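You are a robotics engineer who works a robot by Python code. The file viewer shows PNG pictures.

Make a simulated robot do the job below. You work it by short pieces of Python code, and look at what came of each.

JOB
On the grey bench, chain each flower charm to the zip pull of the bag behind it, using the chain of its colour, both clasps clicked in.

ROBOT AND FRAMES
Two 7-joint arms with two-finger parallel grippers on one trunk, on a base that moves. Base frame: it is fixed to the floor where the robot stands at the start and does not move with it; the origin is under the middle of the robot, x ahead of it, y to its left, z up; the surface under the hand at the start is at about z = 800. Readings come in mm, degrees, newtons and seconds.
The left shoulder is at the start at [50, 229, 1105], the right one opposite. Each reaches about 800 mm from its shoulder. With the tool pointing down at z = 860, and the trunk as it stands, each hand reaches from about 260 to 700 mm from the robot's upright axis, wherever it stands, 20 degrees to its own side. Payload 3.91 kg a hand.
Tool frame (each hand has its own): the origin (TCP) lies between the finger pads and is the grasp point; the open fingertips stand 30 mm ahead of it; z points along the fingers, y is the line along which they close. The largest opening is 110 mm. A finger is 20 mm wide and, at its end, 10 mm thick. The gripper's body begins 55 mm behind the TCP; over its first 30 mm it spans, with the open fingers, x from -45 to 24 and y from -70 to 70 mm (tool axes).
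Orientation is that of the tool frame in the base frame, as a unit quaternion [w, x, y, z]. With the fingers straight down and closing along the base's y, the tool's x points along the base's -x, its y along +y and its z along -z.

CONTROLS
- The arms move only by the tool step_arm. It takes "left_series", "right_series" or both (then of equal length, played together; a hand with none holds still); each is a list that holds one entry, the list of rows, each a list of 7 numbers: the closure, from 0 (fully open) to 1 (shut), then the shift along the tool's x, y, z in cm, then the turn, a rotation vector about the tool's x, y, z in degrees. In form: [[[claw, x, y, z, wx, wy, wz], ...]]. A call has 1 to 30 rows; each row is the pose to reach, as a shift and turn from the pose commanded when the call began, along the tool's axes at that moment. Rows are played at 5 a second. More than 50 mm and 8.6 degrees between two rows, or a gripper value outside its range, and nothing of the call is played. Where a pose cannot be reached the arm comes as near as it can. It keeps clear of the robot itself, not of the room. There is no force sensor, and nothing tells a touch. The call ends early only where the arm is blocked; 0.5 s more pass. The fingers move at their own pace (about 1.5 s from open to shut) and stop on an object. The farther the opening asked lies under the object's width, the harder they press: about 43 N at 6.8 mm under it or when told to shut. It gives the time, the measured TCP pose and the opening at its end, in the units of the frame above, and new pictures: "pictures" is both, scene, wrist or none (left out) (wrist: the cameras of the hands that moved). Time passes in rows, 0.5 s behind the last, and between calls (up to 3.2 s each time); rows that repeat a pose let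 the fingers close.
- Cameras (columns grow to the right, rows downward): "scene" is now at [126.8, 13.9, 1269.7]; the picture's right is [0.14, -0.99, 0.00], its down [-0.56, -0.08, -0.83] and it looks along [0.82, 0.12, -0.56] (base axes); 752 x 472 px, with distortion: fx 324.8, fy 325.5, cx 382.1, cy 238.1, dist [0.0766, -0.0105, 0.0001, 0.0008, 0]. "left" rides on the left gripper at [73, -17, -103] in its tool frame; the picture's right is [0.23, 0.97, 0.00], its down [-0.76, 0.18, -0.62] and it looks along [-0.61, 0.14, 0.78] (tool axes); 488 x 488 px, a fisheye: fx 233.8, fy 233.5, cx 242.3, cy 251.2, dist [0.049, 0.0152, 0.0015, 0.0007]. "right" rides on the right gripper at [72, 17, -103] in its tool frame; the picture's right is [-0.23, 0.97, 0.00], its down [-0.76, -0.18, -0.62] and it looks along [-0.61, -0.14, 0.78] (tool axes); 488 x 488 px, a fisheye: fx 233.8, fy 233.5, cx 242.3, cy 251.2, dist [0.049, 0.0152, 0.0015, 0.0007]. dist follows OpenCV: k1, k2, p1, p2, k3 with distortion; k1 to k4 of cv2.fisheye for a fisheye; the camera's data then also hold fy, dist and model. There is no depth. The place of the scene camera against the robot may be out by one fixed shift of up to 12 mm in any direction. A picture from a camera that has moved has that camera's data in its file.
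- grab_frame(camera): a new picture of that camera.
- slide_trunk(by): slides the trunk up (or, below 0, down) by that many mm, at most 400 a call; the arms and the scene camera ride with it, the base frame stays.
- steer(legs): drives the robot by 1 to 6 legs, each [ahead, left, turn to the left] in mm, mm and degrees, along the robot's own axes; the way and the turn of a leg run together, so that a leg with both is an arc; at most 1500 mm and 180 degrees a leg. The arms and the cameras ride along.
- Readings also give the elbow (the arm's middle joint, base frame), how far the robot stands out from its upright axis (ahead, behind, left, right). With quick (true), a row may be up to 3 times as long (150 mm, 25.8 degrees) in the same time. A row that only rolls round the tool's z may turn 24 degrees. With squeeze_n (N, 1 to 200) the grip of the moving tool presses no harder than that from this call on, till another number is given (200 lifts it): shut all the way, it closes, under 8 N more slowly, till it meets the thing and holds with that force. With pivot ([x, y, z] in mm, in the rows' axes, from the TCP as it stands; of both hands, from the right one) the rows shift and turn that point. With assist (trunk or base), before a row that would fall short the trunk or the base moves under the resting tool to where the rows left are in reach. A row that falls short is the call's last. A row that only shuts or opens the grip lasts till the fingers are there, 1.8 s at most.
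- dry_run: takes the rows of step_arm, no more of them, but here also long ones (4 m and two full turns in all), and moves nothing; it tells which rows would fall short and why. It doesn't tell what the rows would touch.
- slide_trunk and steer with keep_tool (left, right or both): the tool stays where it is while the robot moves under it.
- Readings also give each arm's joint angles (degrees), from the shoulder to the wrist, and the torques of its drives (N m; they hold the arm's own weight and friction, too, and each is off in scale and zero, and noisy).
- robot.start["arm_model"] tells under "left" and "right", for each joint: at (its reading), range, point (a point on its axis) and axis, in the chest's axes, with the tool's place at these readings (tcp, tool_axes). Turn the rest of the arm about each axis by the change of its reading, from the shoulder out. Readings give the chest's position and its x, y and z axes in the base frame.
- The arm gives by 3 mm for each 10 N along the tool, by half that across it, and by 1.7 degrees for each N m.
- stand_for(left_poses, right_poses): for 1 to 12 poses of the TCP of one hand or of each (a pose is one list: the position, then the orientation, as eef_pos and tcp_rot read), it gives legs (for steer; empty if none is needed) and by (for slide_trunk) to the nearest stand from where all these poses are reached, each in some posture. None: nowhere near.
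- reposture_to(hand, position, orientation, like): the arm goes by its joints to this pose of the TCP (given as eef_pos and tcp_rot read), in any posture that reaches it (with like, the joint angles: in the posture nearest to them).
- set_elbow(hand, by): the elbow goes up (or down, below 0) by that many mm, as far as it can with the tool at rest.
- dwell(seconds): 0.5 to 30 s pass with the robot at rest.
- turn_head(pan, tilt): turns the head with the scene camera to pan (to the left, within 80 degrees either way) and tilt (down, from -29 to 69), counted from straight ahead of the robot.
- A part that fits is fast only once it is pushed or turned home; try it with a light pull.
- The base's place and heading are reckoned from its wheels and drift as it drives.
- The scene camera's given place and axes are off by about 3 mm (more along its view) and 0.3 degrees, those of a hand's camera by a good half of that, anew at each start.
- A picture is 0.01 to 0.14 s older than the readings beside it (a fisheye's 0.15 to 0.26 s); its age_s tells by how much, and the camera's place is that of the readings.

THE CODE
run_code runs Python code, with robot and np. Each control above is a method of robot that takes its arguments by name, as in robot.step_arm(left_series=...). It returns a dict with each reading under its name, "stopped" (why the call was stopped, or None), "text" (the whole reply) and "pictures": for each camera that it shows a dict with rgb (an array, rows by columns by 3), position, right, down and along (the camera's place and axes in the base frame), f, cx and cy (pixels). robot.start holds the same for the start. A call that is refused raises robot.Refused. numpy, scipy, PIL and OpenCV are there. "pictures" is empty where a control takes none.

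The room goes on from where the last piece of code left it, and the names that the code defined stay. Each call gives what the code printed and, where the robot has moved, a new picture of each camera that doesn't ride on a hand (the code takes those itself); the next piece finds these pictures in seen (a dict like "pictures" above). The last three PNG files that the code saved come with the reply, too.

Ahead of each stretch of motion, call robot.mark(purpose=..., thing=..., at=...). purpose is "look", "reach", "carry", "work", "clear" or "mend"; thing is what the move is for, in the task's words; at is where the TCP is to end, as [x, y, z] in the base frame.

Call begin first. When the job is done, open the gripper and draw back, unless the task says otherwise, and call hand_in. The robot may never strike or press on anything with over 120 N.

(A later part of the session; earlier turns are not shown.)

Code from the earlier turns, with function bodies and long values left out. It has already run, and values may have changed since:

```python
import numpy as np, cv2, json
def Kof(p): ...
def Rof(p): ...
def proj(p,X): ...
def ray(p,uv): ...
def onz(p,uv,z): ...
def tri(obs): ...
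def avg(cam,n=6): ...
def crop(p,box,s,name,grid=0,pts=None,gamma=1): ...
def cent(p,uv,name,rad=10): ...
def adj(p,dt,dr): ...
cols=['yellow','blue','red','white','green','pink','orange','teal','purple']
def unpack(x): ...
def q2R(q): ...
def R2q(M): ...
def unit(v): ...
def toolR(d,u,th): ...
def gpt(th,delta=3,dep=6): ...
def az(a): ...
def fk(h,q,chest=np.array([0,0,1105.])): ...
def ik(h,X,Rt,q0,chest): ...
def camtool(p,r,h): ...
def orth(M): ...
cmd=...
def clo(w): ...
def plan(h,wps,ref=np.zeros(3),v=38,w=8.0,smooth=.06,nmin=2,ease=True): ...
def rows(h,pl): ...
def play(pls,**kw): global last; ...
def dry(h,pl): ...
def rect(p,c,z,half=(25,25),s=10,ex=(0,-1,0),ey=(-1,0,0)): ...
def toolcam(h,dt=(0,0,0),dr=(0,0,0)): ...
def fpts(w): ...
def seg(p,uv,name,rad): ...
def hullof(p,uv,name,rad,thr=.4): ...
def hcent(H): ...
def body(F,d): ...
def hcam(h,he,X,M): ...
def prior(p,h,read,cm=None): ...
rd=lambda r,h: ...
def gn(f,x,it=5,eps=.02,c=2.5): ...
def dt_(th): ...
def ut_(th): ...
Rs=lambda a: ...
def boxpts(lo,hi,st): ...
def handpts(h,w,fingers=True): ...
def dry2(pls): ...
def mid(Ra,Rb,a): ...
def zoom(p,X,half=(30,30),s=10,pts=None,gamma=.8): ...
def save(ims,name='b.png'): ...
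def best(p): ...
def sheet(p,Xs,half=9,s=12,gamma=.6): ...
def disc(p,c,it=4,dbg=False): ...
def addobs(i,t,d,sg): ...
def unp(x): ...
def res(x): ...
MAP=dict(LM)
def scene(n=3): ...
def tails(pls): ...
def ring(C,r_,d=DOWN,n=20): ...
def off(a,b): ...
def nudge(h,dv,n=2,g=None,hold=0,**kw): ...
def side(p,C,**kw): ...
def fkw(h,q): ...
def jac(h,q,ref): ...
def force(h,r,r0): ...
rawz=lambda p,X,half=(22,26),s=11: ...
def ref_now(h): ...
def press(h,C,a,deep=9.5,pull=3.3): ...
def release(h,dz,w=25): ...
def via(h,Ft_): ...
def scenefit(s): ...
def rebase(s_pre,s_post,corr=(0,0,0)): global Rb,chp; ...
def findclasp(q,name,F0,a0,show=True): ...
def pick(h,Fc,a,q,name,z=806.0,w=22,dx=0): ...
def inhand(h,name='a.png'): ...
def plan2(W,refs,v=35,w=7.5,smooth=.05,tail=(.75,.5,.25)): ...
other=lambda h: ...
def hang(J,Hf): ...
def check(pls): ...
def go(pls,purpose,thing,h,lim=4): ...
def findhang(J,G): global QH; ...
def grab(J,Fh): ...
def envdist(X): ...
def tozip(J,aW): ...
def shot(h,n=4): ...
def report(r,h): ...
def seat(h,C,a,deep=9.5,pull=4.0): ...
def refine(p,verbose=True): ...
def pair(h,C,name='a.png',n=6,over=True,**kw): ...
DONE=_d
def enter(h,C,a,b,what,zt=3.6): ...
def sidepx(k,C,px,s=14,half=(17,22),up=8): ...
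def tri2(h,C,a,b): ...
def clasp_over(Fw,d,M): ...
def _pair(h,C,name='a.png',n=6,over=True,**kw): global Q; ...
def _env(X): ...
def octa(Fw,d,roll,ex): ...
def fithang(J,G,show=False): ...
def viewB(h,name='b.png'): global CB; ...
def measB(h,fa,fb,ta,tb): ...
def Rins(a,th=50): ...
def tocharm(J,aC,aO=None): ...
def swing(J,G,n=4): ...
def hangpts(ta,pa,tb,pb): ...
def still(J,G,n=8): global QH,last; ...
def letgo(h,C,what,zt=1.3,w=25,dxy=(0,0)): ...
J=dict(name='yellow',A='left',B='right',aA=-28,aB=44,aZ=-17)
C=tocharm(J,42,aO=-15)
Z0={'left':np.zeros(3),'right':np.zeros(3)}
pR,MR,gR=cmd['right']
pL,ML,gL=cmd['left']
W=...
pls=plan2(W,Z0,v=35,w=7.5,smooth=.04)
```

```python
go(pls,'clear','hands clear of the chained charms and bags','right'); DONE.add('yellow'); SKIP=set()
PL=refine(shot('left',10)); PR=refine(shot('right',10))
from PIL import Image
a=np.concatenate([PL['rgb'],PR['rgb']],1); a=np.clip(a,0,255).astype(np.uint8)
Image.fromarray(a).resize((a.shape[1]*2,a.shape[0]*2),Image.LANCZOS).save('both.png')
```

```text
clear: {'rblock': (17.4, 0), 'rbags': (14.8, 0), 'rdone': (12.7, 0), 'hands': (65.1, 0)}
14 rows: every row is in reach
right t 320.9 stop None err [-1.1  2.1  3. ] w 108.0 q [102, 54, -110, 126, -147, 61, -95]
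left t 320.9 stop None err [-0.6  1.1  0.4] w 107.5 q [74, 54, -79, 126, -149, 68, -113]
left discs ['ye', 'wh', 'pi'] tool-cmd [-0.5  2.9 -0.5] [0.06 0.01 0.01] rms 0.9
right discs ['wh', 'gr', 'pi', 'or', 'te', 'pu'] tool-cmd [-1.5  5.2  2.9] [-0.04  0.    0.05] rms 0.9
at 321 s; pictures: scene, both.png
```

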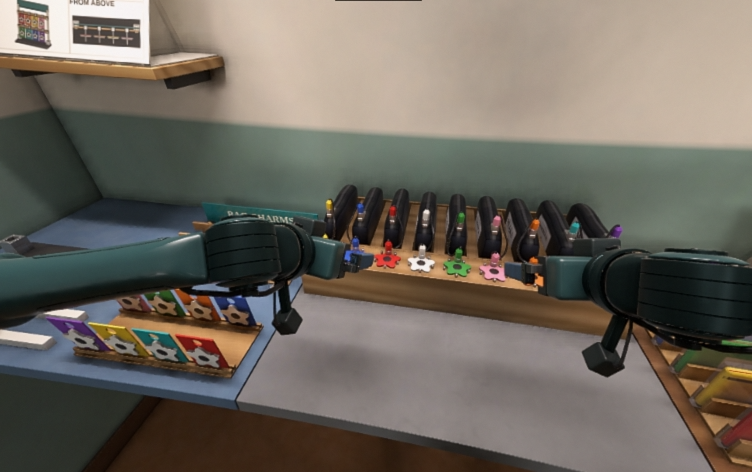

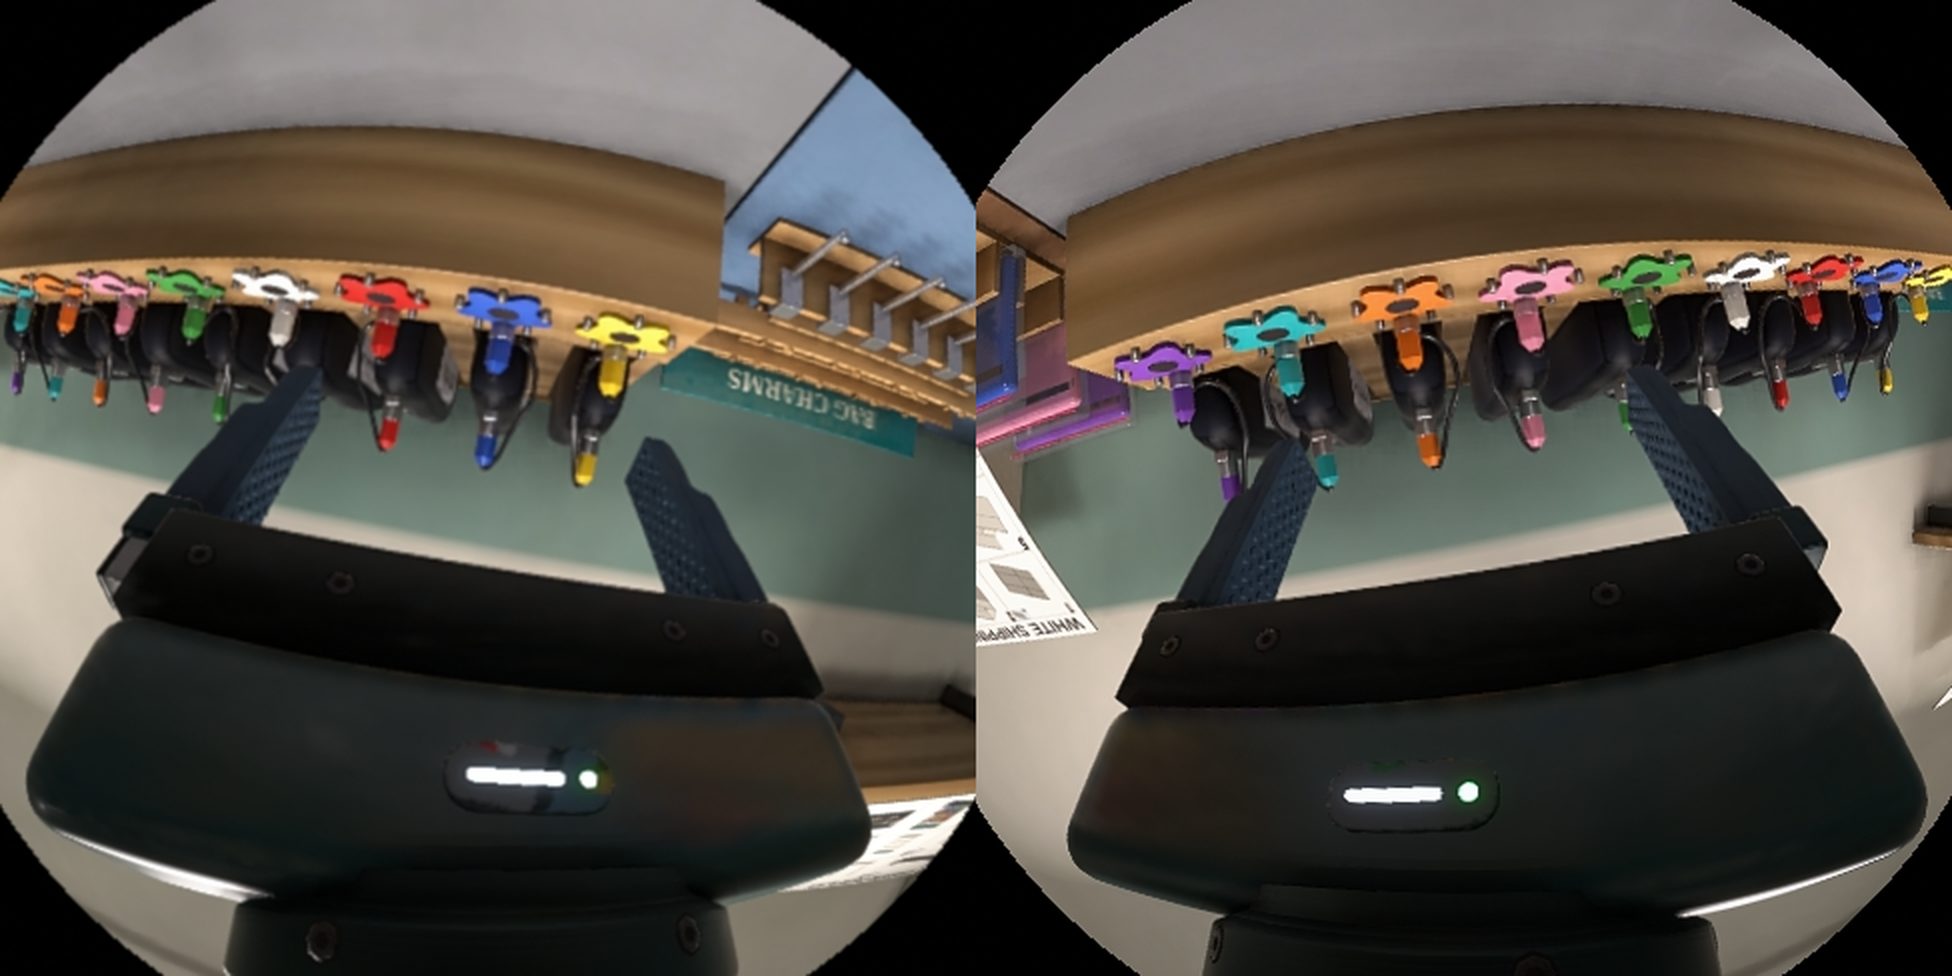

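```python
def tile(p,X):
    im=side(p,X,s=6)[0]; return im
rowsim=[]
for t in 'zc':
    ims=[tile(PL if n in('yellow','blue','red') or (n in('white','green') and t=='z' and n=='green') else PR if n not in('white',) else (PL if t=='c' else PR),MAP[t,n]) for n in cols]
    rowsim.append(np.concatenate(ims,1))
im=np.concatenate(rowsim,0); print(im.shape); Image.fromarray(im).save('j.png')
for nm,P,box in(('l.png',PL,(0,120,350,255)),('r.png',PR,(55,115,488,260))):
    a=np.clip(P['rgb'],0,255).astype(float)[box[1]:box[3],box[0]:box[2]][::-1,::-1]; a=(255*(a/255)**.75).astype(np.uint8)
    Image.fromarray(a).resize((int(a.shape[1]*4.5),int(a.shape[0]*4.5)),Image.LANCZOS).save(nm)
```

```text
(528, 1836, 3)
at 321 s; pictures: j.png, l.png, r.png
```

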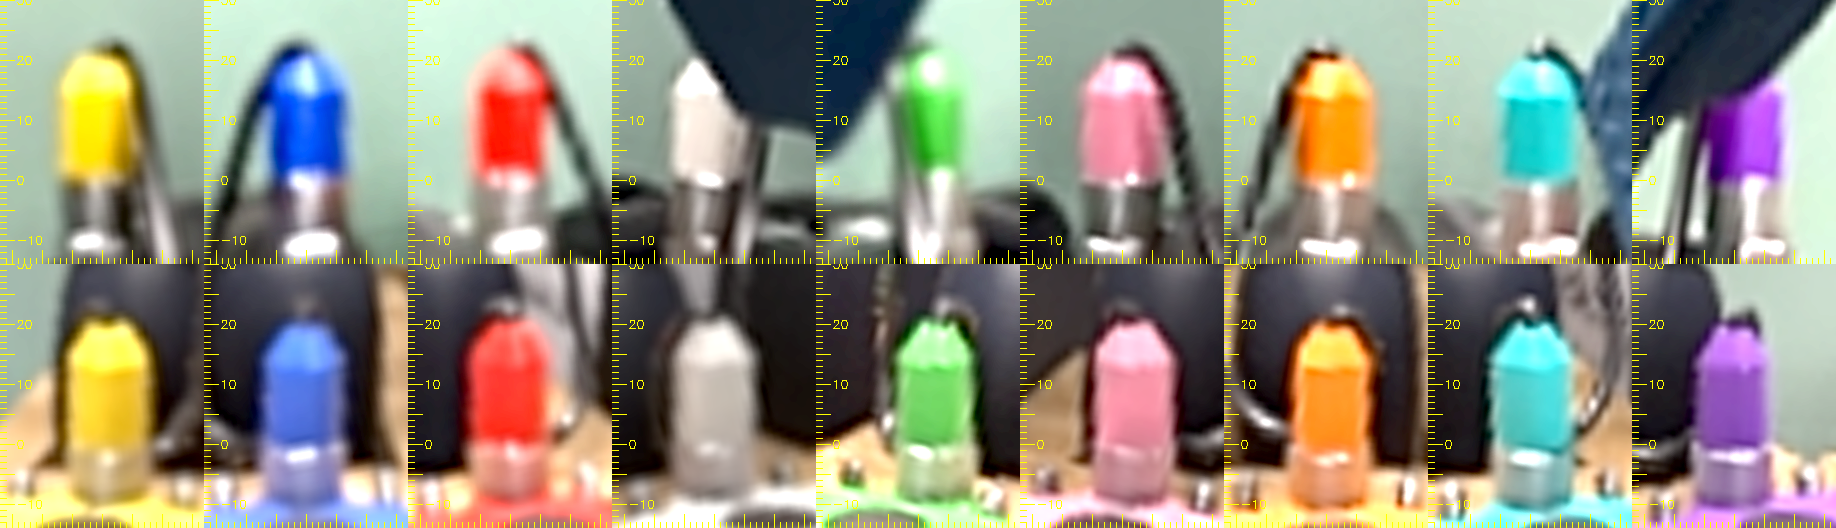

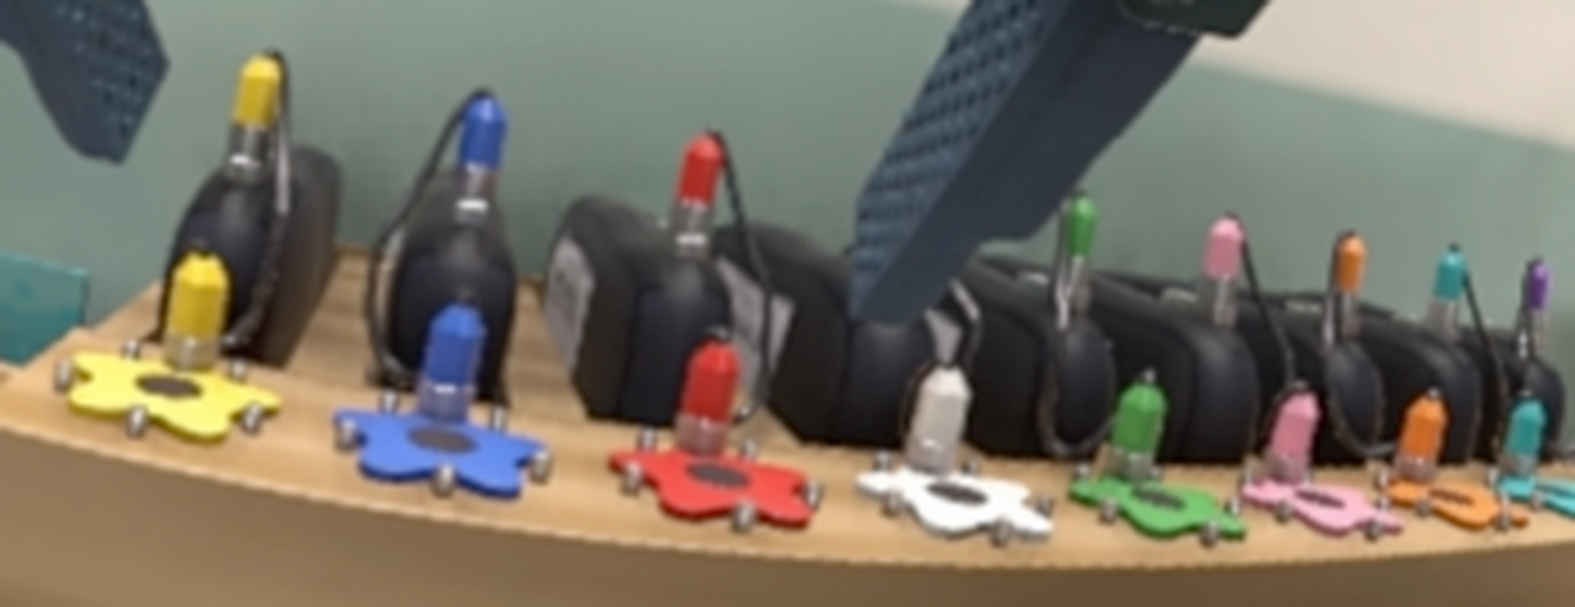

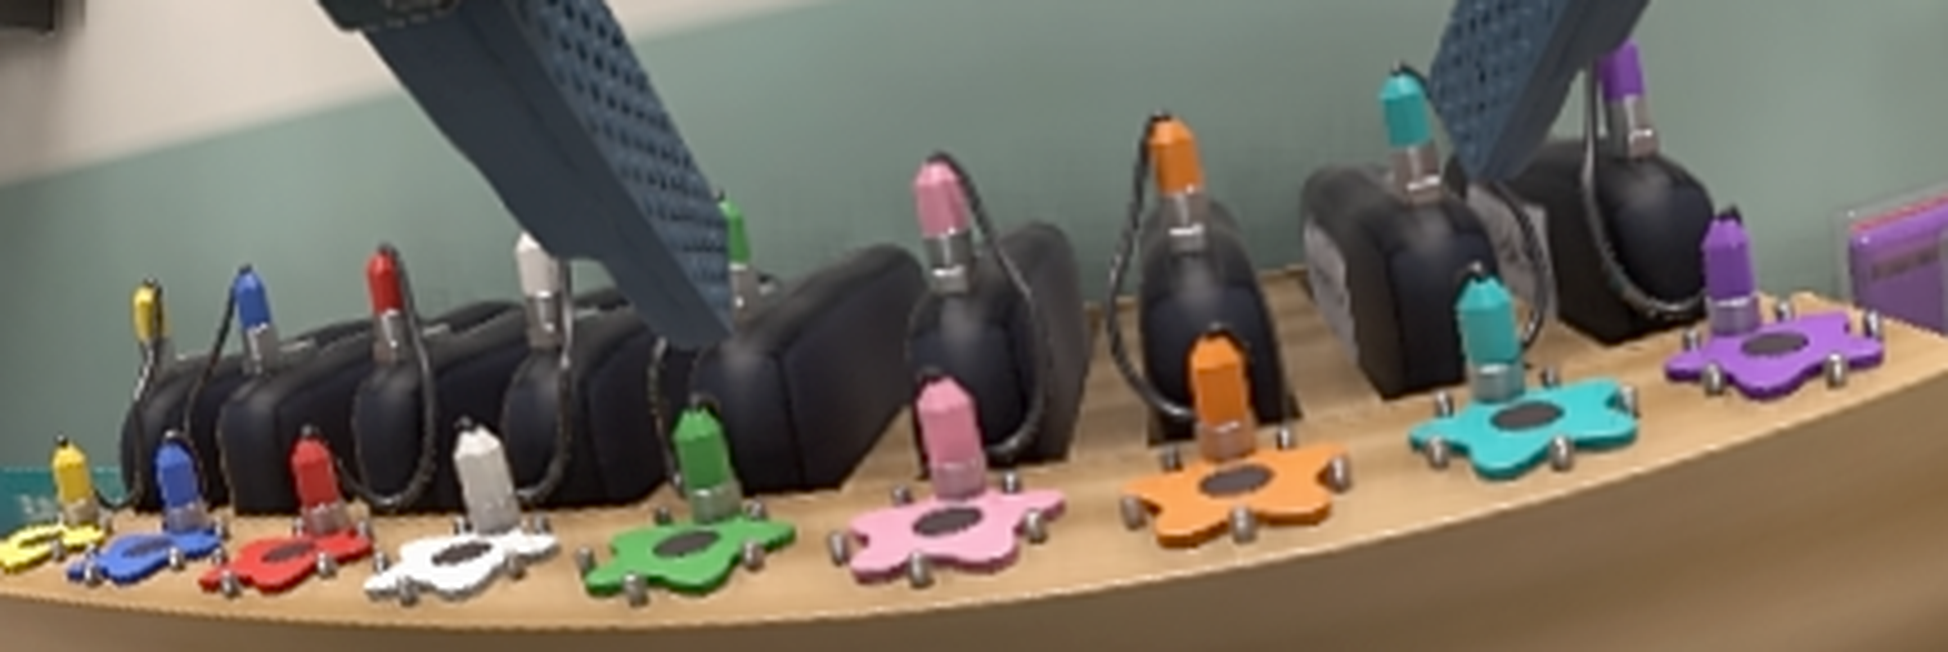

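Request:
hand_in()

```text
Handed in.
```

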